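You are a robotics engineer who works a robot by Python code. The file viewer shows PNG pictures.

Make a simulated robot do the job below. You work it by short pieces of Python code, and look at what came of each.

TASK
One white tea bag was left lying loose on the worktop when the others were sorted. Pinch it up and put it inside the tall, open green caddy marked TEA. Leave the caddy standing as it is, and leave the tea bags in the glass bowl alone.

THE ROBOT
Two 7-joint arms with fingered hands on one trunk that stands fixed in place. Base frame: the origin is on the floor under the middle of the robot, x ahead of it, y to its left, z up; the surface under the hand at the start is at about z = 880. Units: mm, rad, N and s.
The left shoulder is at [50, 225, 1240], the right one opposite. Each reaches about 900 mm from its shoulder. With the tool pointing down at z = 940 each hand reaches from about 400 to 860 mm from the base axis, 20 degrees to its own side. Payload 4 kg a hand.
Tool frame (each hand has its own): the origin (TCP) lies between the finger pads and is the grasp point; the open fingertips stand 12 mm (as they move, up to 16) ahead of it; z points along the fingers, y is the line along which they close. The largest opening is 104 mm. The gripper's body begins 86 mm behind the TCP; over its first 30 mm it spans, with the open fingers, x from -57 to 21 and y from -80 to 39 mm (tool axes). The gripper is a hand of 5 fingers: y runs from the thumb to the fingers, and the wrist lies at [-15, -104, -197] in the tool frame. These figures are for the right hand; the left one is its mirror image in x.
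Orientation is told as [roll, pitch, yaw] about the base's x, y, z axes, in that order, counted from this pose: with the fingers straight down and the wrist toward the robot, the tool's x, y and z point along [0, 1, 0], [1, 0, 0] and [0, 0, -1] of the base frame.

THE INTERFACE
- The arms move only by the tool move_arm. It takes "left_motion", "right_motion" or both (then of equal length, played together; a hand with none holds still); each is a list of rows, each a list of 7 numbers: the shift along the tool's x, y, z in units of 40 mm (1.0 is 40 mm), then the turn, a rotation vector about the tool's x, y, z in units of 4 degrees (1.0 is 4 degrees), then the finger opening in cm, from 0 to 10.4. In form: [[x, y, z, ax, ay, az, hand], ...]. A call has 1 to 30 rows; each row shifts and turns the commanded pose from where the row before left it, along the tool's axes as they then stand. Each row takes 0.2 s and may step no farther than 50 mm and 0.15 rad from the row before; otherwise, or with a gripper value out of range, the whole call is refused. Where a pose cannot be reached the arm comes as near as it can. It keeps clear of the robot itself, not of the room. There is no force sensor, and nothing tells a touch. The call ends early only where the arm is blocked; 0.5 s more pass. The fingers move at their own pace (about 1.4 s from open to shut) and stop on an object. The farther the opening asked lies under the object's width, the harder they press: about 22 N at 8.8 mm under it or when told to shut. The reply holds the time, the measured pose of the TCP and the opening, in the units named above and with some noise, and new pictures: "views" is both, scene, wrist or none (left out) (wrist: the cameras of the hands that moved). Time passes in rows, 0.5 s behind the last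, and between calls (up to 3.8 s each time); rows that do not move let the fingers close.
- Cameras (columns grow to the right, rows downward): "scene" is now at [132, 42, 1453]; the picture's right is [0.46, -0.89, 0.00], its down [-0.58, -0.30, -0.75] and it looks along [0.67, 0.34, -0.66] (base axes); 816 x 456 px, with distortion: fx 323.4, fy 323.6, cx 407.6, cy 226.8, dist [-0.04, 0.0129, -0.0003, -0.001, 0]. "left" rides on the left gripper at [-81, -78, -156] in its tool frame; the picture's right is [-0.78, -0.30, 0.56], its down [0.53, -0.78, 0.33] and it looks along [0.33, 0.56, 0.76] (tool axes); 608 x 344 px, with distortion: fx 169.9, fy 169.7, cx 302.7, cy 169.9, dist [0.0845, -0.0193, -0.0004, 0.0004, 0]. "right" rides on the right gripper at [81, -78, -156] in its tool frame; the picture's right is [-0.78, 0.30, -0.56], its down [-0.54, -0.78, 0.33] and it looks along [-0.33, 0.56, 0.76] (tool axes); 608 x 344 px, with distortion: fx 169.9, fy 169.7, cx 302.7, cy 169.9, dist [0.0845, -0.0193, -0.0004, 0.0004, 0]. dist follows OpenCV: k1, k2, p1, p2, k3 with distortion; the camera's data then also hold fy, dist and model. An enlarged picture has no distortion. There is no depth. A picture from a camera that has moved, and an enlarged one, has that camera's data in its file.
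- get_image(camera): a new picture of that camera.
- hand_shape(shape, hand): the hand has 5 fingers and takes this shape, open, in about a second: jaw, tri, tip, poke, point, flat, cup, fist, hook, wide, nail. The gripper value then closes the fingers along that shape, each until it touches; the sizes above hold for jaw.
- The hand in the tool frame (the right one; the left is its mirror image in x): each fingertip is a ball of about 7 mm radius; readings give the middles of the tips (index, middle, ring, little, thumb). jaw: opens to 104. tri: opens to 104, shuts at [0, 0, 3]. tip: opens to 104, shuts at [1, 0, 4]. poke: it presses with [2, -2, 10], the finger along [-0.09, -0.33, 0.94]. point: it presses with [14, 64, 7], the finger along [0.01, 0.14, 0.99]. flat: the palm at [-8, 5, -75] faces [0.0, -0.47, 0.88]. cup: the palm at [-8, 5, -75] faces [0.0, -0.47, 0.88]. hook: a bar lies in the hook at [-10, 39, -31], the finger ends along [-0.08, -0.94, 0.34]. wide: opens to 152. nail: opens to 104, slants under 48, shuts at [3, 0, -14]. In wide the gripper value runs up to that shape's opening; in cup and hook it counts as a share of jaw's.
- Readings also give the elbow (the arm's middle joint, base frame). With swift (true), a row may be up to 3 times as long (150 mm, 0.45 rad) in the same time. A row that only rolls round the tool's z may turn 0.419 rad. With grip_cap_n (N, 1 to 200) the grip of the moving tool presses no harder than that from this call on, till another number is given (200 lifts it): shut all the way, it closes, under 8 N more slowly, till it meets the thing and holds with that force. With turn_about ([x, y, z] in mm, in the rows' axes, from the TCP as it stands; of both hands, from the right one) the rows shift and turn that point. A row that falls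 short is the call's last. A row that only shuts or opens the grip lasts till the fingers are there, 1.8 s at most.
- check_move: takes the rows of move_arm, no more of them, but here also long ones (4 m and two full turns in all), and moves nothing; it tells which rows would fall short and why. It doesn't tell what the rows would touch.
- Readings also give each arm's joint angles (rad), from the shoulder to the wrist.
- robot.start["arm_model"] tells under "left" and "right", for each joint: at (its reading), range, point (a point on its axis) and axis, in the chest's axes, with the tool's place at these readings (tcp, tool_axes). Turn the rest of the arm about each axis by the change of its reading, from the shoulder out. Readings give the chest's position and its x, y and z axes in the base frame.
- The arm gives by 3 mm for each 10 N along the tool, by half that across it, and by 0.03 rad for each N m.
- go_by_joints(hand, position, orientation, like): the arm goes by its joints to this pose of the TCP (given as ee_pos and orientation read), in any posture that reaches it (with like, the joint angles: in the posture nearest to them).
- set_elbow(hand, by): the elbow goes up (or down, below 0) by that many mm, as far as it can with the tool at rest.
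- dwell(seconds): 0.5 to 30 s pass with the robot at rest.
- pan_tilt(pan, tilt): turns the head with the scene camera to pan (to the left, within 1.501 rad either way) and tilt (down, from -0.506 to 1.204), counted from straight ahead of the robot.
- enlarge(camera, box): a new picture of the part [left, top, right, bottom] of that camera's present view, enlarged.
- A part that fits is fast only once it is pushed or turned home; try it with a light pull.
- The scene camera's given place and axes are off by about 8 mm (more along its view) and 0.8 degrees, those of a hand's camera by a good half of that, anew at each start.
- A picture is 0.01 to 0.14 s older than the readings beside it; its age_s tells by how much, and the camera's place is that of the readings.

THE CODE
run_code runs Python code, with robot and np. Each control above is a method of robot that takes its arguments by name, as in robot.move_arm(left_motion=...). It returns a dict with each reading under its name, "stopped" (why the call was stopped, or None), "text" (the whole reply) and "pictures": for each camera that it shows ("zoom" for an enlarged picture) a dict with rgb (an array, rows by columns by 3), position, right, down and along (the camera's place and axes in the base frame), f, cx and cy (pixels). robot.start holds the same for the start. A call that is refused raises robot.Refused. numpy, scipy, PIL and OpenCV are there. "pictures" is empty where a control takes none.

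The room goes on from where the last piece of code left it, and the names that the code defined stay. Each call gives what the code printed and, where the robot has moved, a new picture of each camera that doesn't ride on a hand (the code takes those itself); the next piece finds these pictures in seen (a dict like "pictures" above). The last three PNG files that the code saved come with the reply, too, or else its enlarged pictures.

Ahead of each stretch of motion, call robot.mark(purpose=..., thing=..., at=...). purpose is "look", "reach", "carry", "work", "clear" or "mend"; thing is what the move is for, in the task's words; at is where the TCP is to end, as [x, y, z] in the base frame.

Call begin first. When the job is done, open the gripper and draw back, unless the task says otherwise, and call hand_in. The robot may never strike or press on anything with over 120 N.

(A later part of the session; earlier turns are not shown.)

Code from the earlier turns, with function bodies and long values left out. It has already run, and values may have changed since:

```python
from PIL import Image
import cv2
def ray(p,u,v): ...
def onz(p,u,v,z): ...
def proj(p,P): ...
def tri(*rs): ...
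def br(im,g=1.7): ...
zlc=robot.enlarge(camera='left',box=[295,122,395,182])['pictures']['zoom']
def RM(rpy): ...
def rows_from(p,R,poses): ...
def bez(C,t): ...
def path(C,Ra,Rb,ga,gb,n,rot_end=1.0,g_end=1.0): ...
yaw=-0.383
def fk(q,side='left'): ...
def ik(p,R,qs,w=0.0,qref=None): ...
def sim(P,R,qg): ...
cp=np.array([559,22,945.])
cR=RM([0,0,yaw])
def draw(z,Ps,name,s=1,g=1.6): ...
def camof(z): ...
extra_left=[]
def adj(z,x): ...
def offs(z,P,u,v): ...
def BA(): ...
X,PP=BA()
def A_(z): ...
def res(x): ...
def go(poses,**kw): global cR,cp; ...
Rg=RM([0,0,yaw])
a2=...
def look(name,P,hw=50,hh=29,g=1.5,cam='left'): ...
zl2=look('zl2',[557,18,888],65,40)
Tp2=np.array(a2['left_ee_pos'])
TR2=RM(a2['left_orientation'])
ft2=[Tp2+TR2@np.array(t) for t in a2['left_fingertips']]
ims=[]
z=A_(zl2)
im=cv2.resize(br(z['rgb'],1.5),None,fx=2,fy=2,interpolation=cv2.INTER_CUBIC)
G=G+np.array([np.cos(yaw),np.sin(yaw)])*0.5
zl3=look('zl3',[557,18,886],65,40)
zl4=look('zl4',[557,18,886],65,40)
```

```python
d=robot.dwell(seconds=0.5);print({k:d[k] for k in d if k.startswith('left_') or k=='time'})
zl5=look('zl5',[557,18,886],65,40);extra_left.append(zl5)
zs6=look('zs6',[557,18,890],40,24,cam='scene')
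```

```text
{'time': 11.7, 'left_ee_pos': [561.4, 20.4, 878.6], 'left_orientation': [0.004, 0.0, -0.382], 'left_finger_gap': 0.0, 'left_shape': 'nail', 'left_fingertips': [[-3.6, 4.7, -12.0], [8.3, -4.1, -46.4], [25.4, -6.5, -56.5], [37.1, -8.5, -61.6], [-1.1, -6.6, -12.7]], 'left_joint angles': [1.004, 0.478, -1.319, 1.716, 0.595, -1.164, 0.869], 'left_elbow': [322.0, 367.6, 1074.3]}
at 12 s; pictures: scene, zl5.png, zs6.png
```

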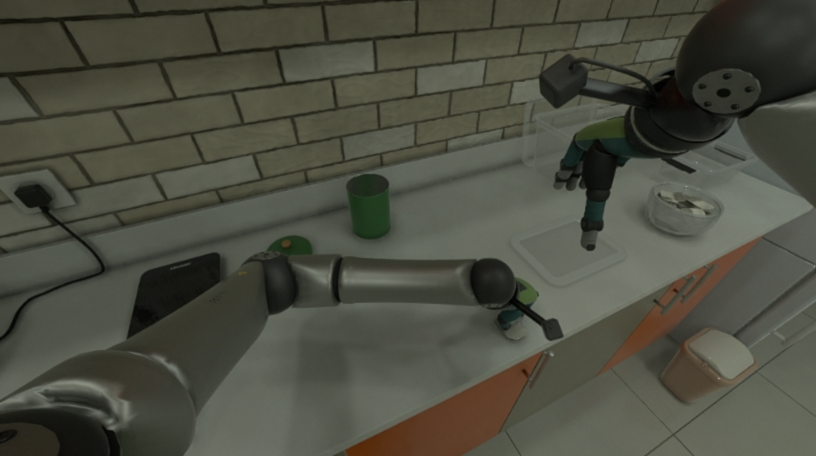

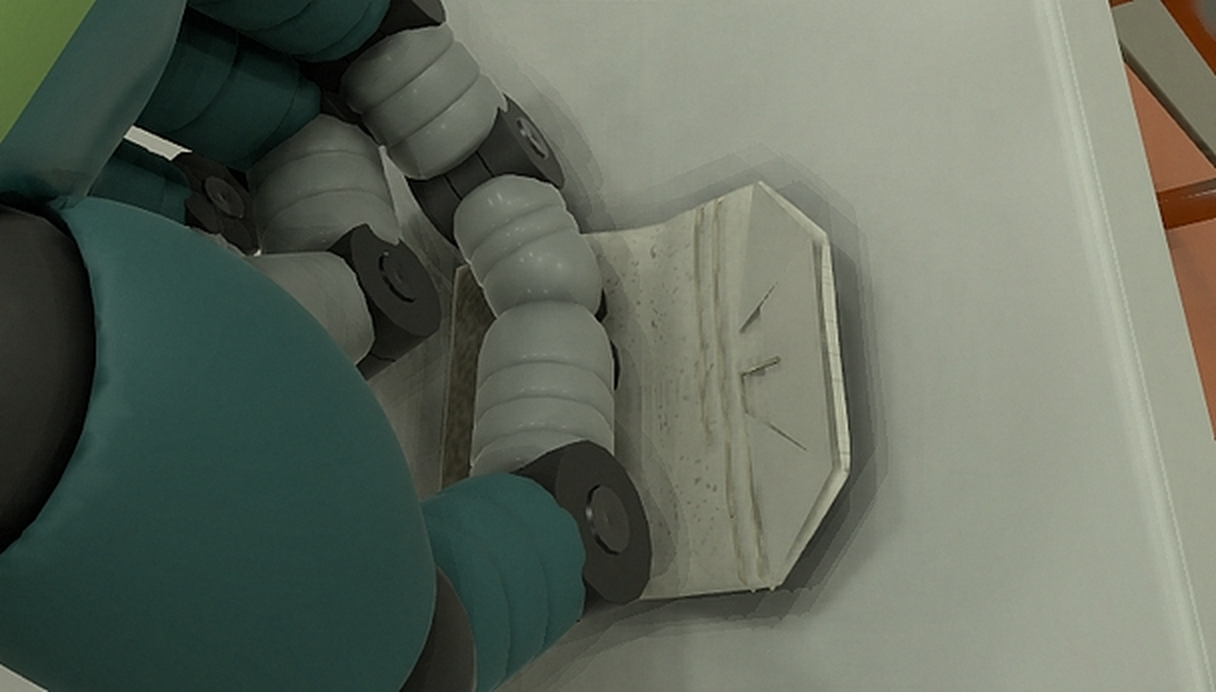

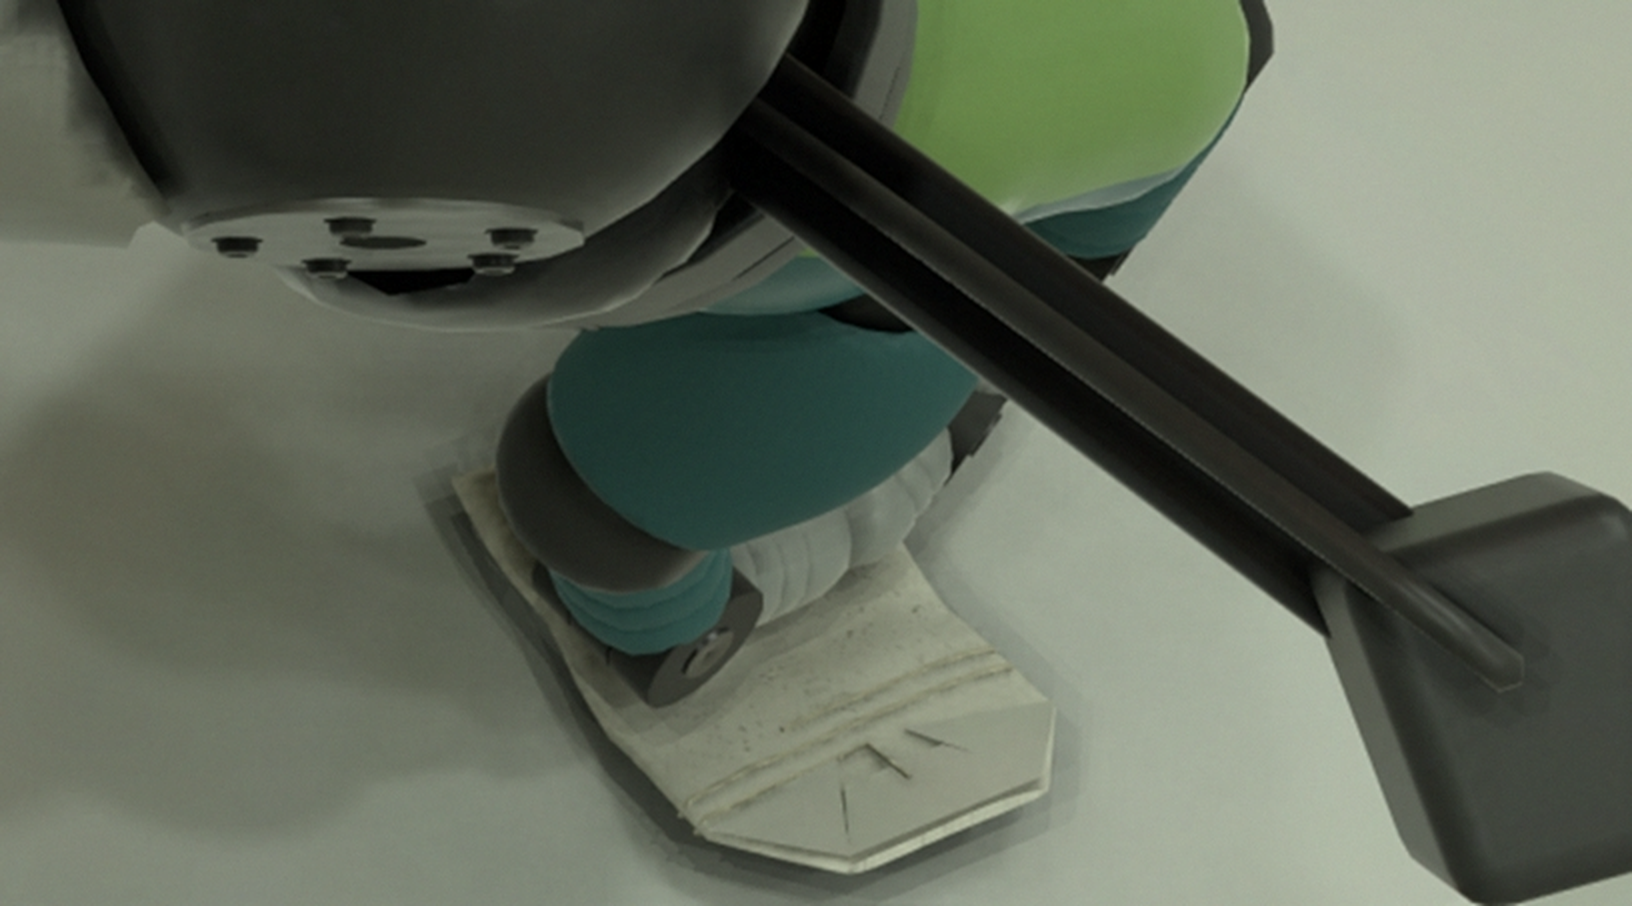

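```python
robot.mark(purpose='mend',thing='loose white tea bag',at=[float(G[0]),float(G[1]),910])
a5=go([(np.r_[G,z],Rg,0.0) for z in (885,893,902,910)],views='wrist')
zl6=look('zl6',[552,15,888],65,42);extra_left.append(zl6)
zs7=look('zs7',[552,15,890],40,24,cam='scene')
```

```text
stopped None t 13.1 [561.9, 20.0, 909.8] [0.004, 0.0, -0.382] gap 0.0 [-4.0, 4.4, -13.4] [-2.0, -5.6, -14.0] [1.044, 0.485, -1.288, 1.754, 0.641, -1.223, 0.859]
at 13 s; pictures: scene, zl6.png, zs7.png
```

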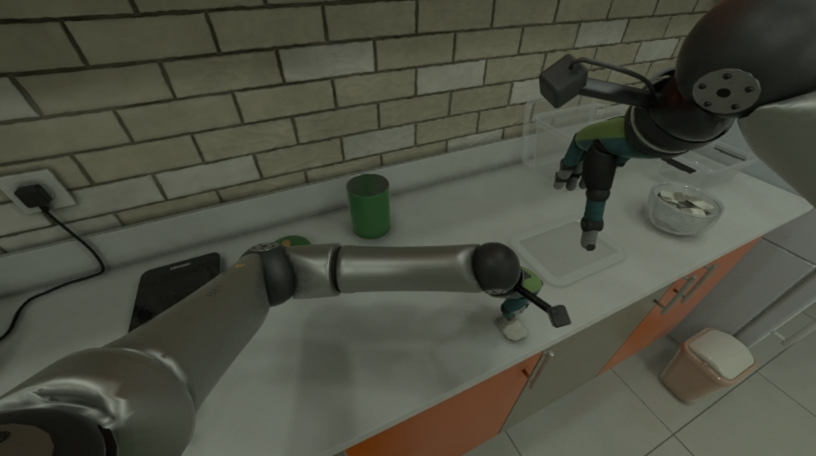

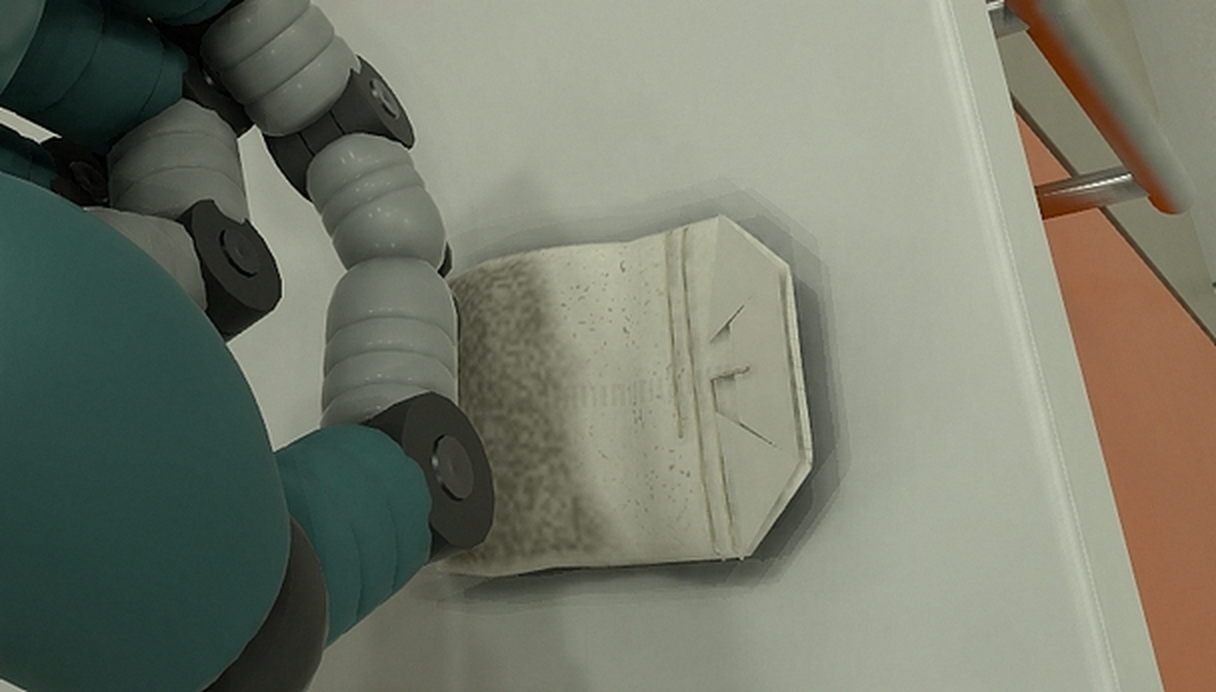

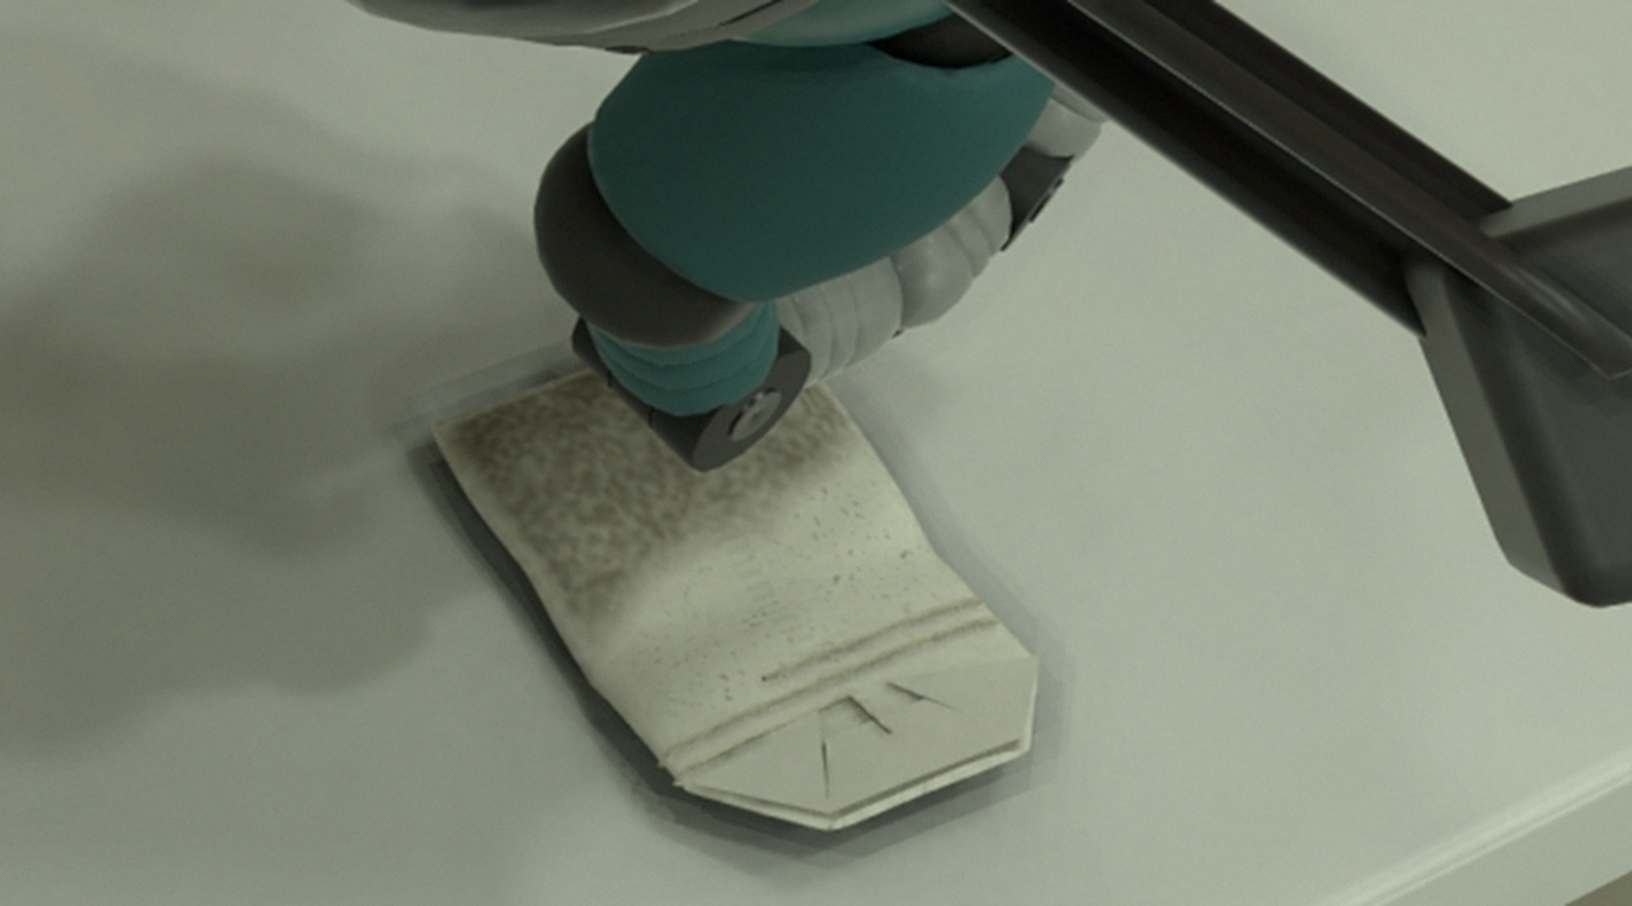

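```python
robot.mark(purpose='mend',thing='loose white tea bag',at=[float(G[0]),float(G[1]),910])
a6=robot.hand_shape(shape='tip',hand='left');print({k:a6[k] for k in a6 if k.startswith('left_')})
zl7=look('zl7',[552,15,886],65,42);extra_left.append(zl7)
zs8=look('zs8',[552,15,886],40,24,cam='scene')
```

```text
{'left_ee_pos': [561.9, 19.9, 909.3], 'left_orientation': [0.004, 0.0, -0.382], 'left_finger_gap': 93.2, 'left_shape': 'tip', 'left_fingertips': [[0.5, 54.9, 3.2], [9.8, -4.0, -48.1], [24.2, -7.3, -57.0], [35.8, -6.6, -63.8], [-1.7, -56.2, 3.8]], 'left_joint angles': [1.044, 0.485, -1.288, 1.754, 0.641, -1.223, 0.859], 'left_elbow': [328.6, 371.6, 1081.4]}
at 15 s; pictures: scene, zl7.png, zs8.png
```

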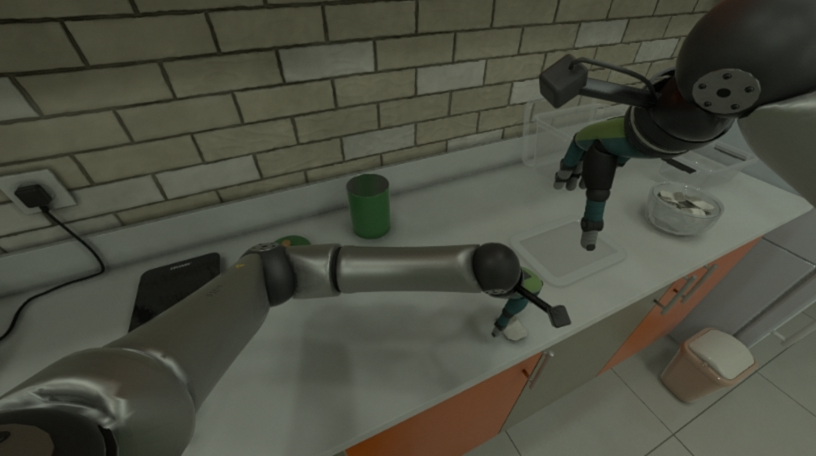

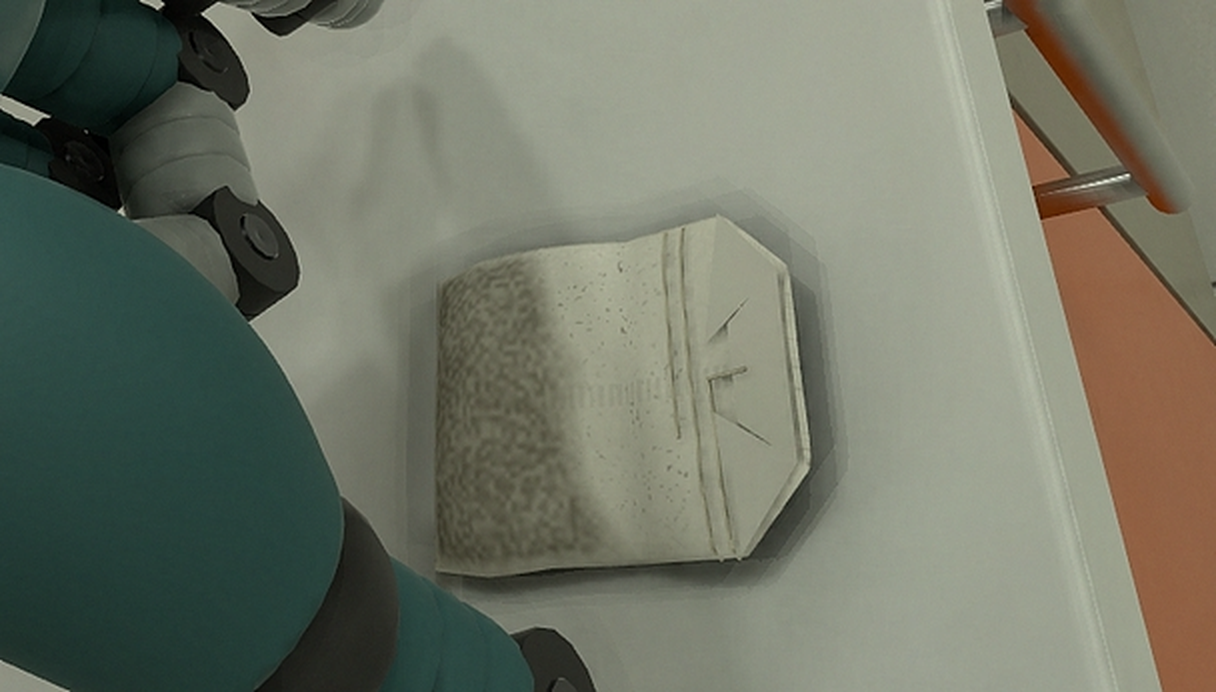

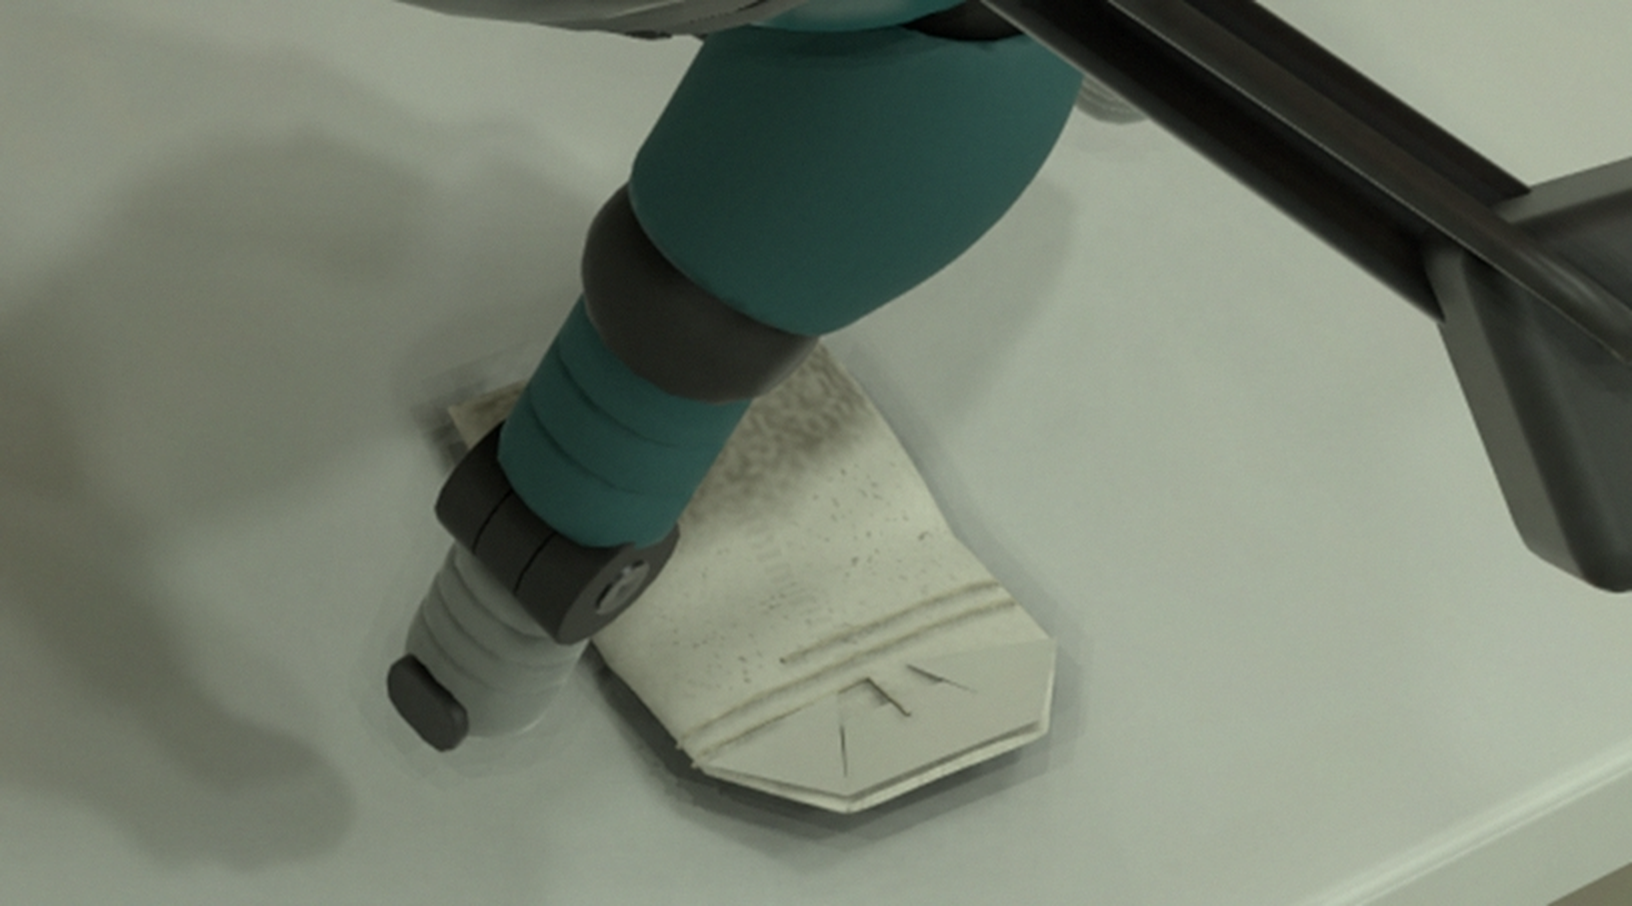

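```python
L7=A_(zl7);S8=adj(zs8,X[0:6])
o7={'A':((441,283),None),'B':((436,572),(449,408)),'C':((744,557),(706,770)),'D':((810,470),(850,812)),'E':((788,263),(1047,733)),'F':((718,215),(1056,641)),'kn':((628,567),(608,665)),'kf':((625,241),(950,528))}
Q={}
for n,(ul,us) in o7.items():
    rl=ray(L7,ul[0]/2,ul[1]/2)
    if us: P,e=tri(rl,ray(S8,us[0]/2,us[1]/2));print(n,P.round(1),np.round(e,1),onz(L7,ul[0]/2,ul[1]/2,884).round(1))
    else: print(n,onz(L7,ul[0]/2,ul[1]/2,884).round(1))
    Q[n]=onz(L7,ul[0]/2,ul[1]/2,884 if n in('A','B') else 883 if n[0]=='k' else 890)
for p_,q_ in(('A','B'),('kf','kn'),('F','C')):
    w=Q[p_]-Q[q_];print(np.linalg.norm(w),np.arctan2(w[1],w[0]))
mb=(Q['A']+Q['B'])/2;mk=(Q['kf']+Q['kn'])/2;ax=mb-mk;print(mb,mk,np.linalg.norm(ax),np.arctan2(ax[1],ax[0])-np.pi/2)
```

```text
A [580.8  26.5 884. ]
B [550.5  55.4 883.2] [0.5 0.5] [550.6  55.3 884. ]
C [518.2  19.7 885.3] [0.5 0.5] [519.   20.5 884. ]
D [517.9   5.4 888.5] [0.5 0.5] [519.7   6.7 884. ]
E [539.  -11.3 884.4] [0.2 0.2] [539.4 -11.1 884. ]
F [552.  -10.  882.6] [0.5 0.5] [551.7  -9.7 884. ]
kn [528.9  32.4 882.1] [1.6 1.6] [529.6  33.  884. ]
kf [563.    2.6 879.2] [0.2 0.2] [560.4   1.9 884. ]
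41.735867985867706 -0.761283227792899
44.01081284629556 -0.7889229967336594
42.99275879214326 -0.7460659084659516
[565.69405667  40.91706228 884.        ] [545.51378581  17.7063596  883.        ] 30.773040966375326 -0.7156712405742054
at 15 s; pictures: none, as the robot has not moved
```

```python
G0=cp[:2].copy();y0=yaw;yaw2=-0.74;G=np.array([554.2,28.4]);Rg=RM([0,0,yaw2])
poses=[(np.r_[G0+(G-G0)*k,z],RM([0,0,y0+(yaw2-y0)*k]),o) for k,z,o in[(0.2,909,8.8),(0.55,906.5,7.4),(0.87,902,6.2),(1,897,5.6),(1,893,5.6),(1,890.5,5.6)]]
ck=robot.check_move(left_motion=rows_from(cp,cR,poses))['text'];print(ck)
if 'fall short' not in ck.split('\n')[0] or 'no row' in ck:
    robot.mark(purpose='mend',thing='loose white tea bag',at=[554.2,28.4,890.5])
    a7=go(poses,views='wrist')
    zl8=look('zl8',[550,22,886],65,42);extra_left.append(zl8)
    zs9=look('zs9',[550,22,888],40,24,cam='scene')
```

```text
every row is in reach
left fingertips at the last pose, as now bent (base frame): [[595.0, -10.0, 888.0], [557.0, 38.0, 937.0], [566.0, 52.0, 945.0], [573.0, 61.0, 952.0], [510.0, 69.0, 889.0]]
stopped None t 18.6 [553.4, 28.5, 892.2] [-0.001, -0.003, -0.742] gap 61.8 [0.0, 37.4, 4.0] [0.0, -35.9, 2.9] [1.056, 0.56, -1.33, 1.709, 0.887, -0.977, 0.428]
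at 19 s; pictures: scene, zl8.png, zs9.png
```

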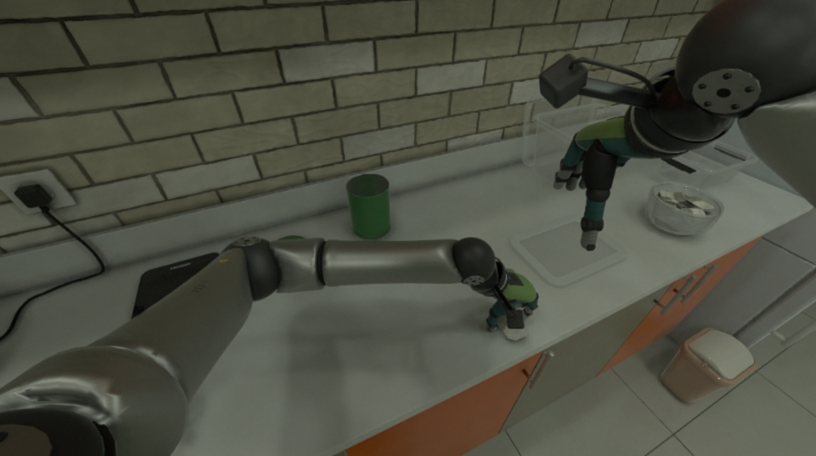

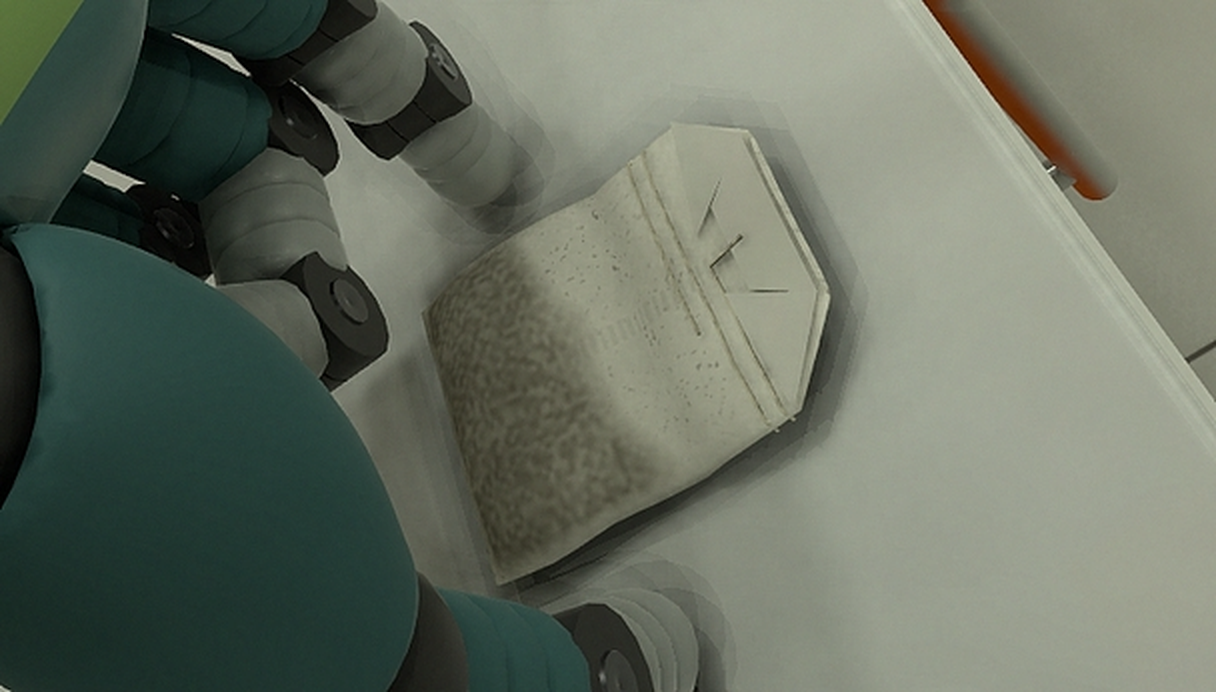

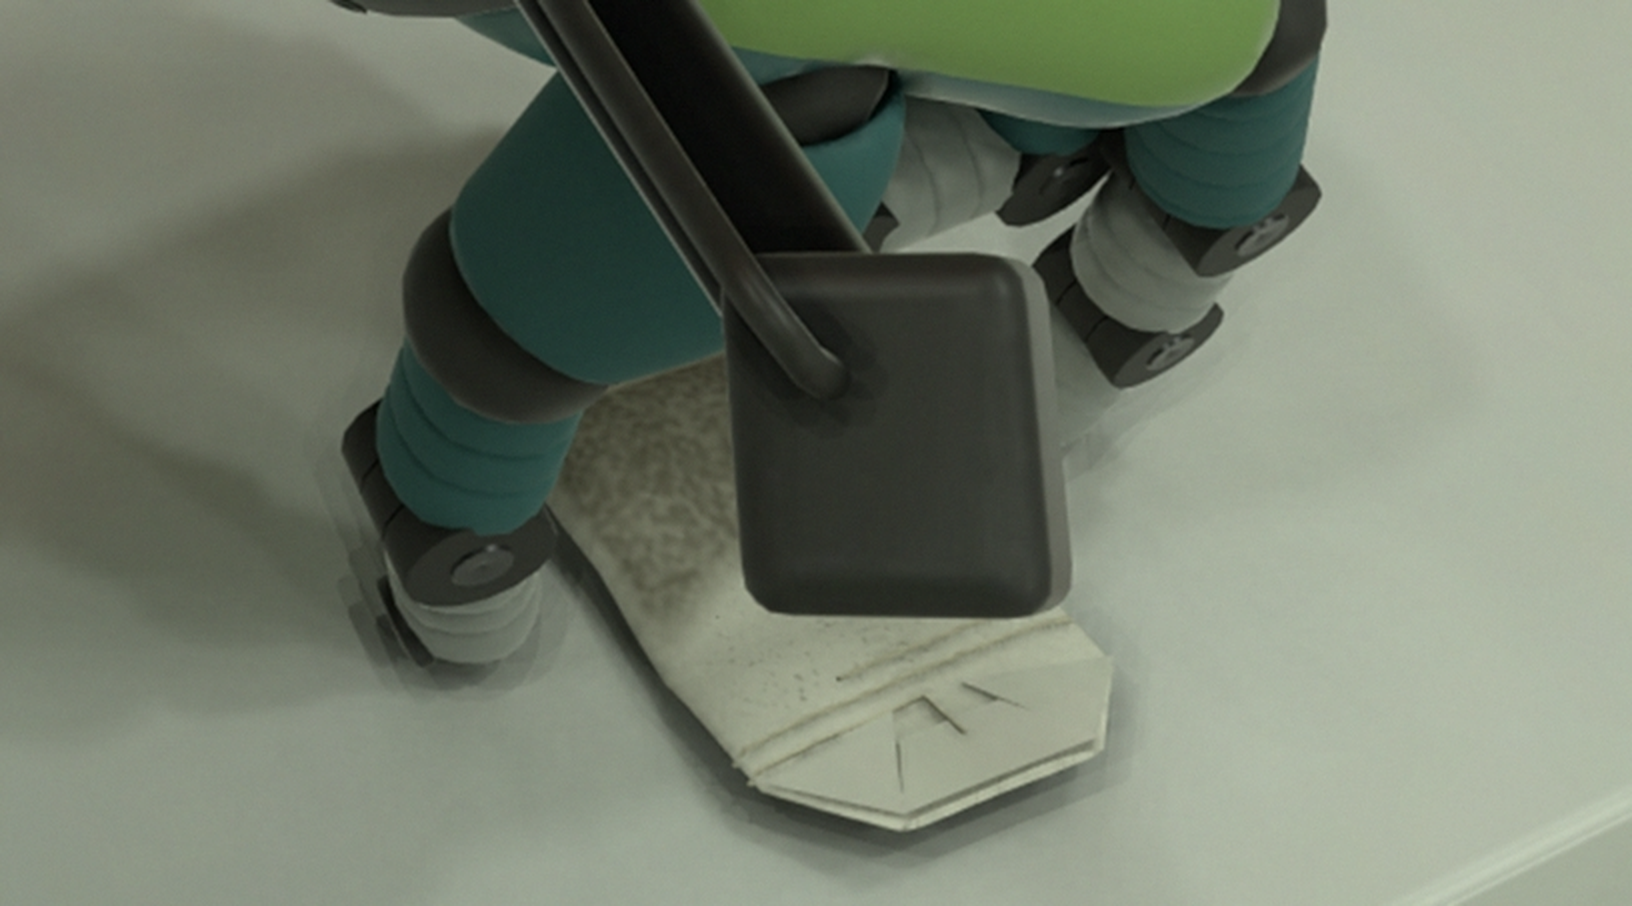

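```python
robot.mark(purpose='reach',thing='loose white tea bag',at=[554.2,28.4,890.5])
a8=go([(cp.copy(),Rg,0.0)]*3,grip_cap_n=10,views='wrist')
zl9=look('zl9',[550,22,888],65,42);extra_left.append(zl9)
zs10=look('zs10',[550,22,888],40,24,cam='scene')
```

```text
stopped None t 19.7 [554.4, 28.4, 890.0] [-0.001, -0.002, -0.742] gap 20.4 [-2.2, 7.8, 1.5] [-1.2, -9.4, -0.1] [1.054, 0.56, -1.332, 1.709, 0.885, -0.977, 0.428]
at 20 s; pictures: scene, zl9.png, zs10.png
```

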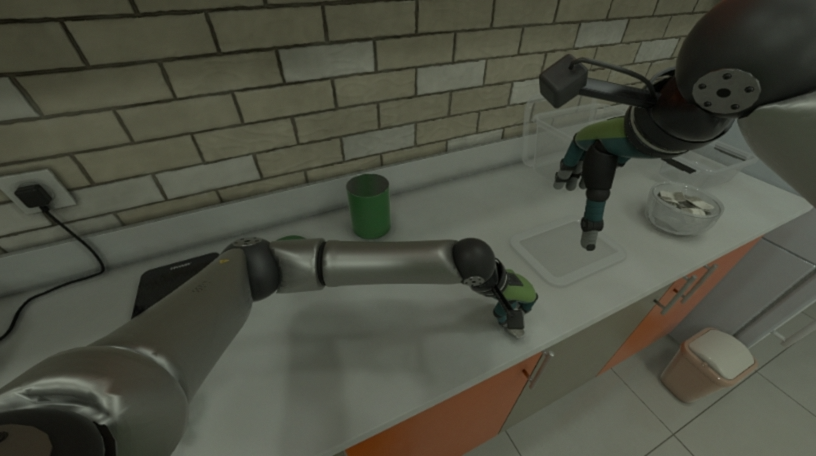

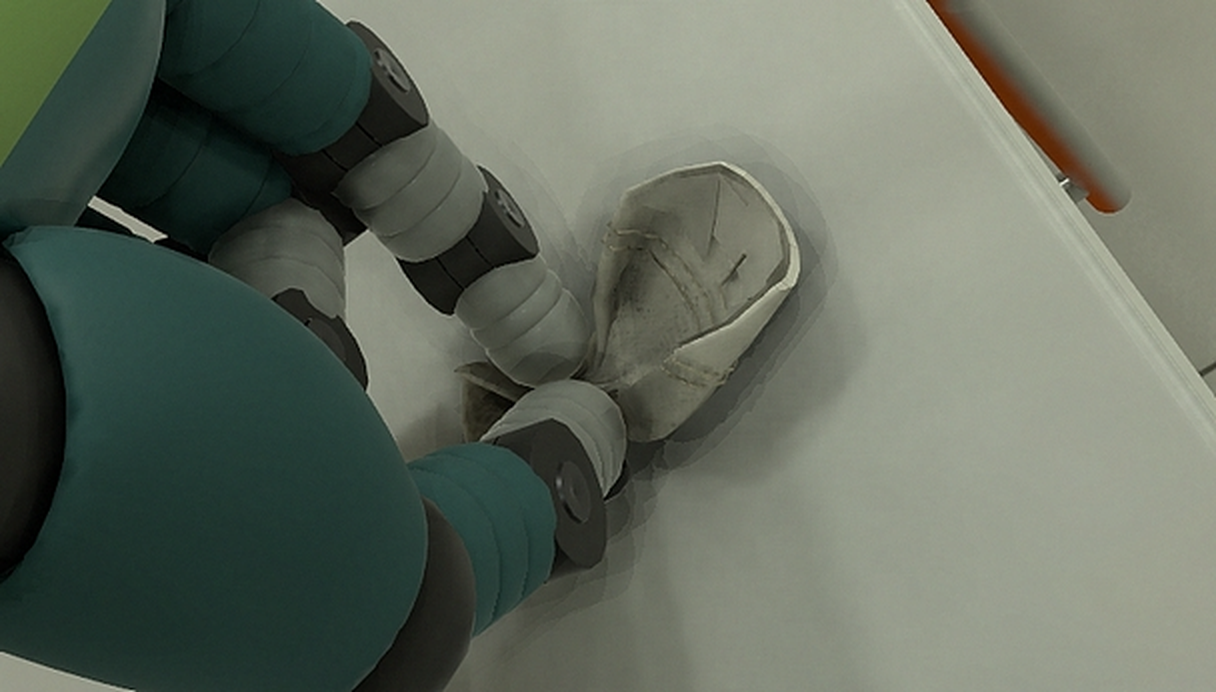

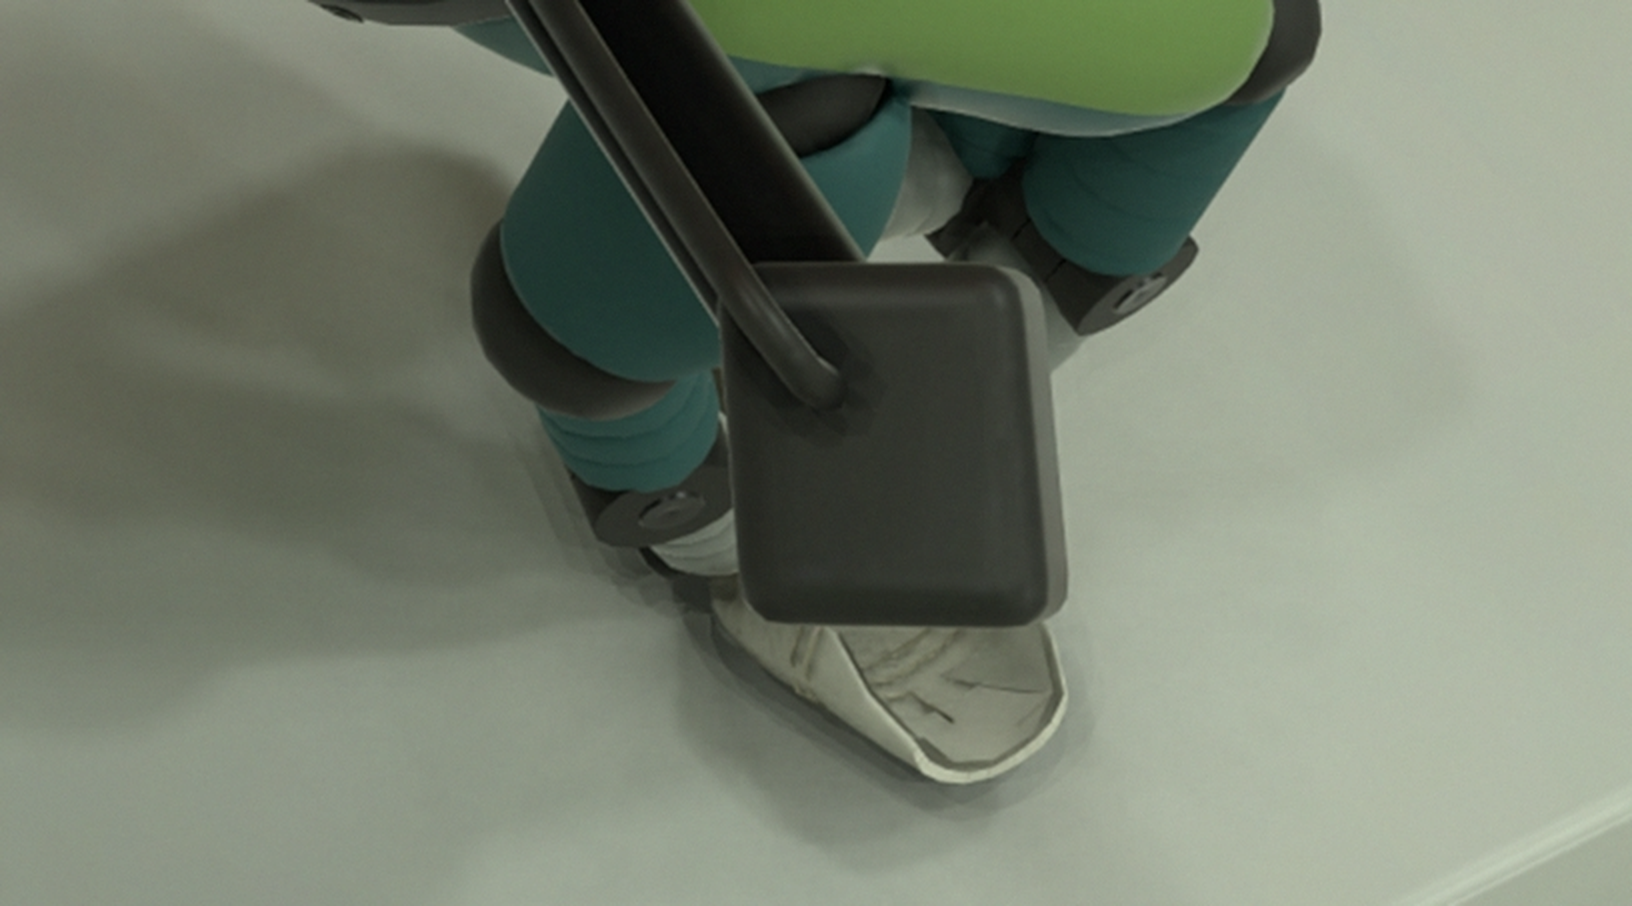

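```python
robot.mark(purpose='carry',thing='loose white tea bag',at=[556,34,925])
a9=go([(np.array(p),Rg,0.0) for p in ([554.2,28.4,896],[554.2,28.4,904],[554.6,30,914],[556,34,925])],views='wrist')
zl10=look('zl10',[552,28,915],65,42);extra_left.append(zl10)
zc=robot.enlarge(camera='scene',box=[330,168,410,244])['pictures']['zoom']
Image.fromarray(br(zc['rgb'],2)).resize((zc['rgb'].shape[1]*2,zc['rgb'].shape[0]*2),Image.LANCZOS).save('zc.png')
Image.fromarray(br(zlc['rgb'],1.8)).resize((1216,692),Image.LANCZOS).save('zlc2.png')
```

```text
stopped None t 21.1 [553.8, 34.6, 924.8] [-0.001, -0.002, -0.742] gap 3.1 [-0.3, 6.2, 4.0] [-0.8, -7.3, 2.2] [1.1, 0.585, -1.299, 1.756, 0.939, -1.035, 0.424]
at 21 s; pictures: scene, zl10.png, zc.png, zlc2.png
```

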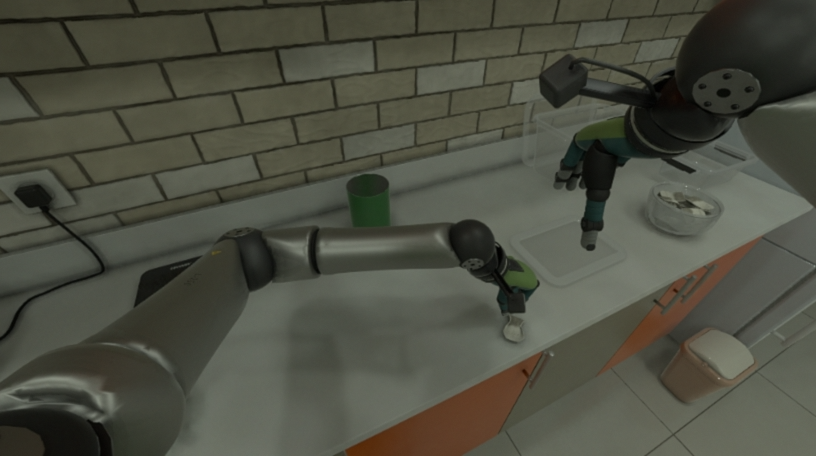

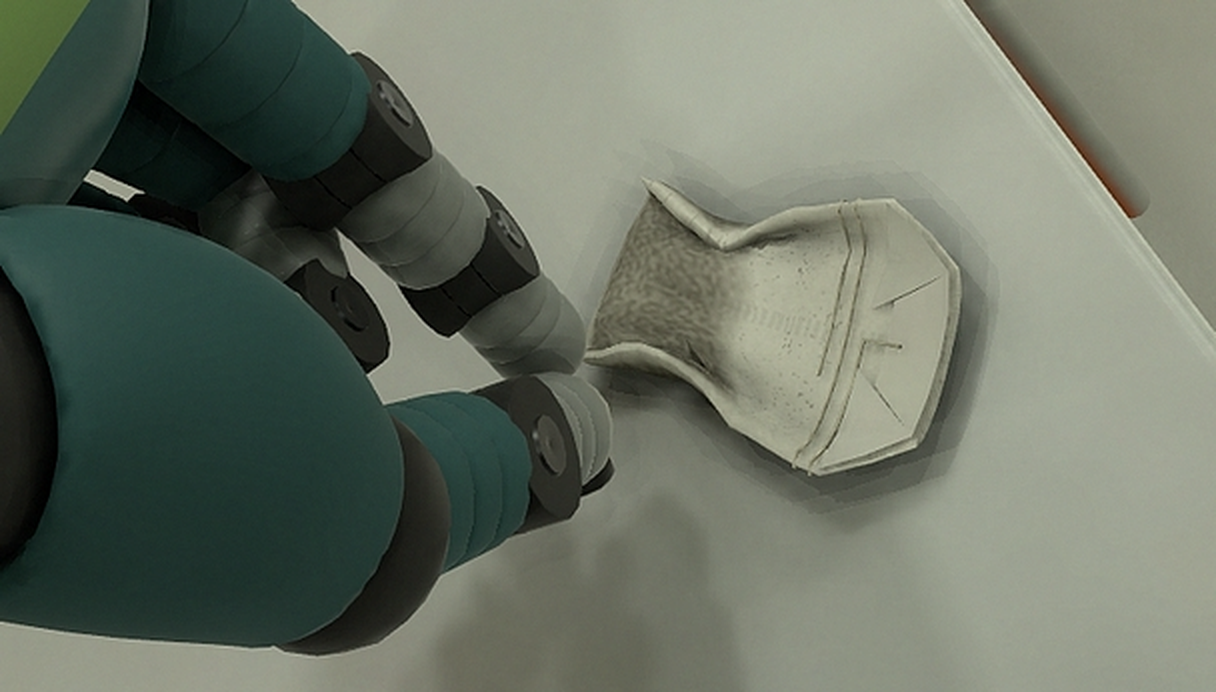

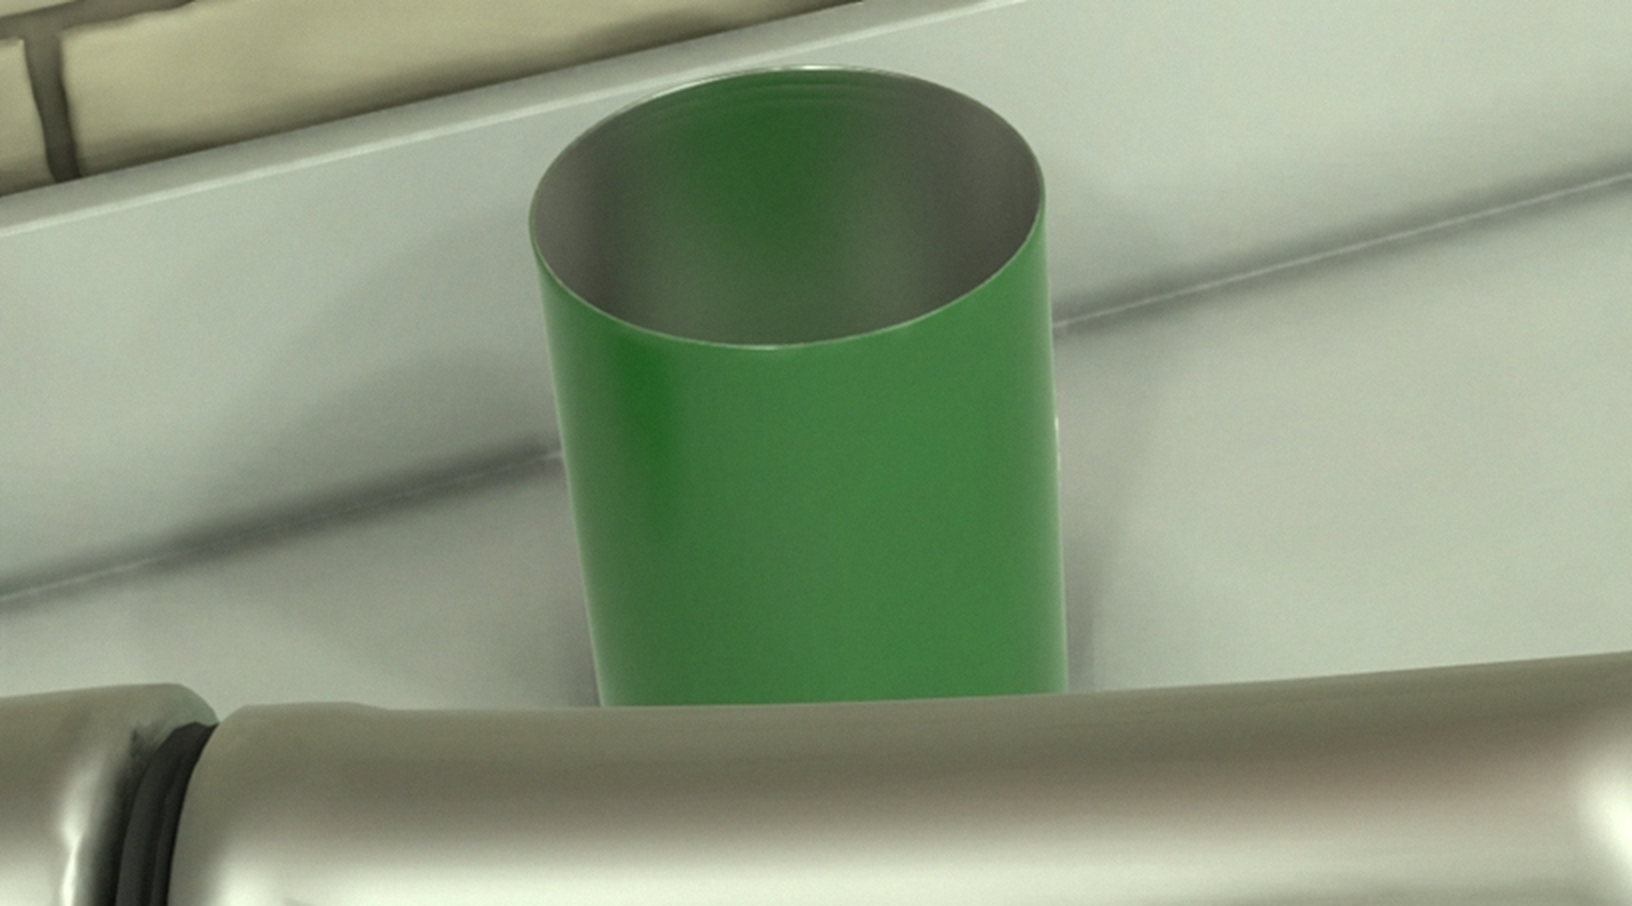

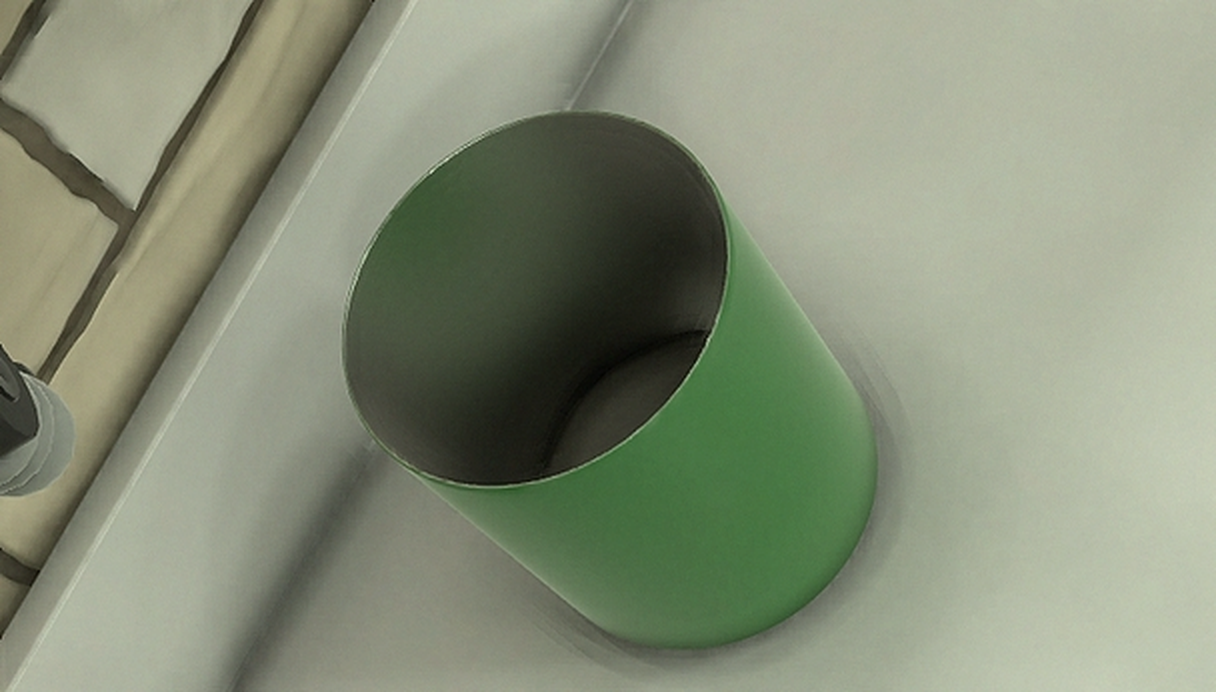

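```python
zl11=look('zl11',[548,22,886],50,32);extra_left.append(zl11)
zs11=look('zs11',[548,22,886],36,22,cam='scene')
zr11=look('zr11',[548,22,886],40,24,cam='right')
```

```text
at 21 s; pictures: zl11.png, zs11.png, zr11.png
```

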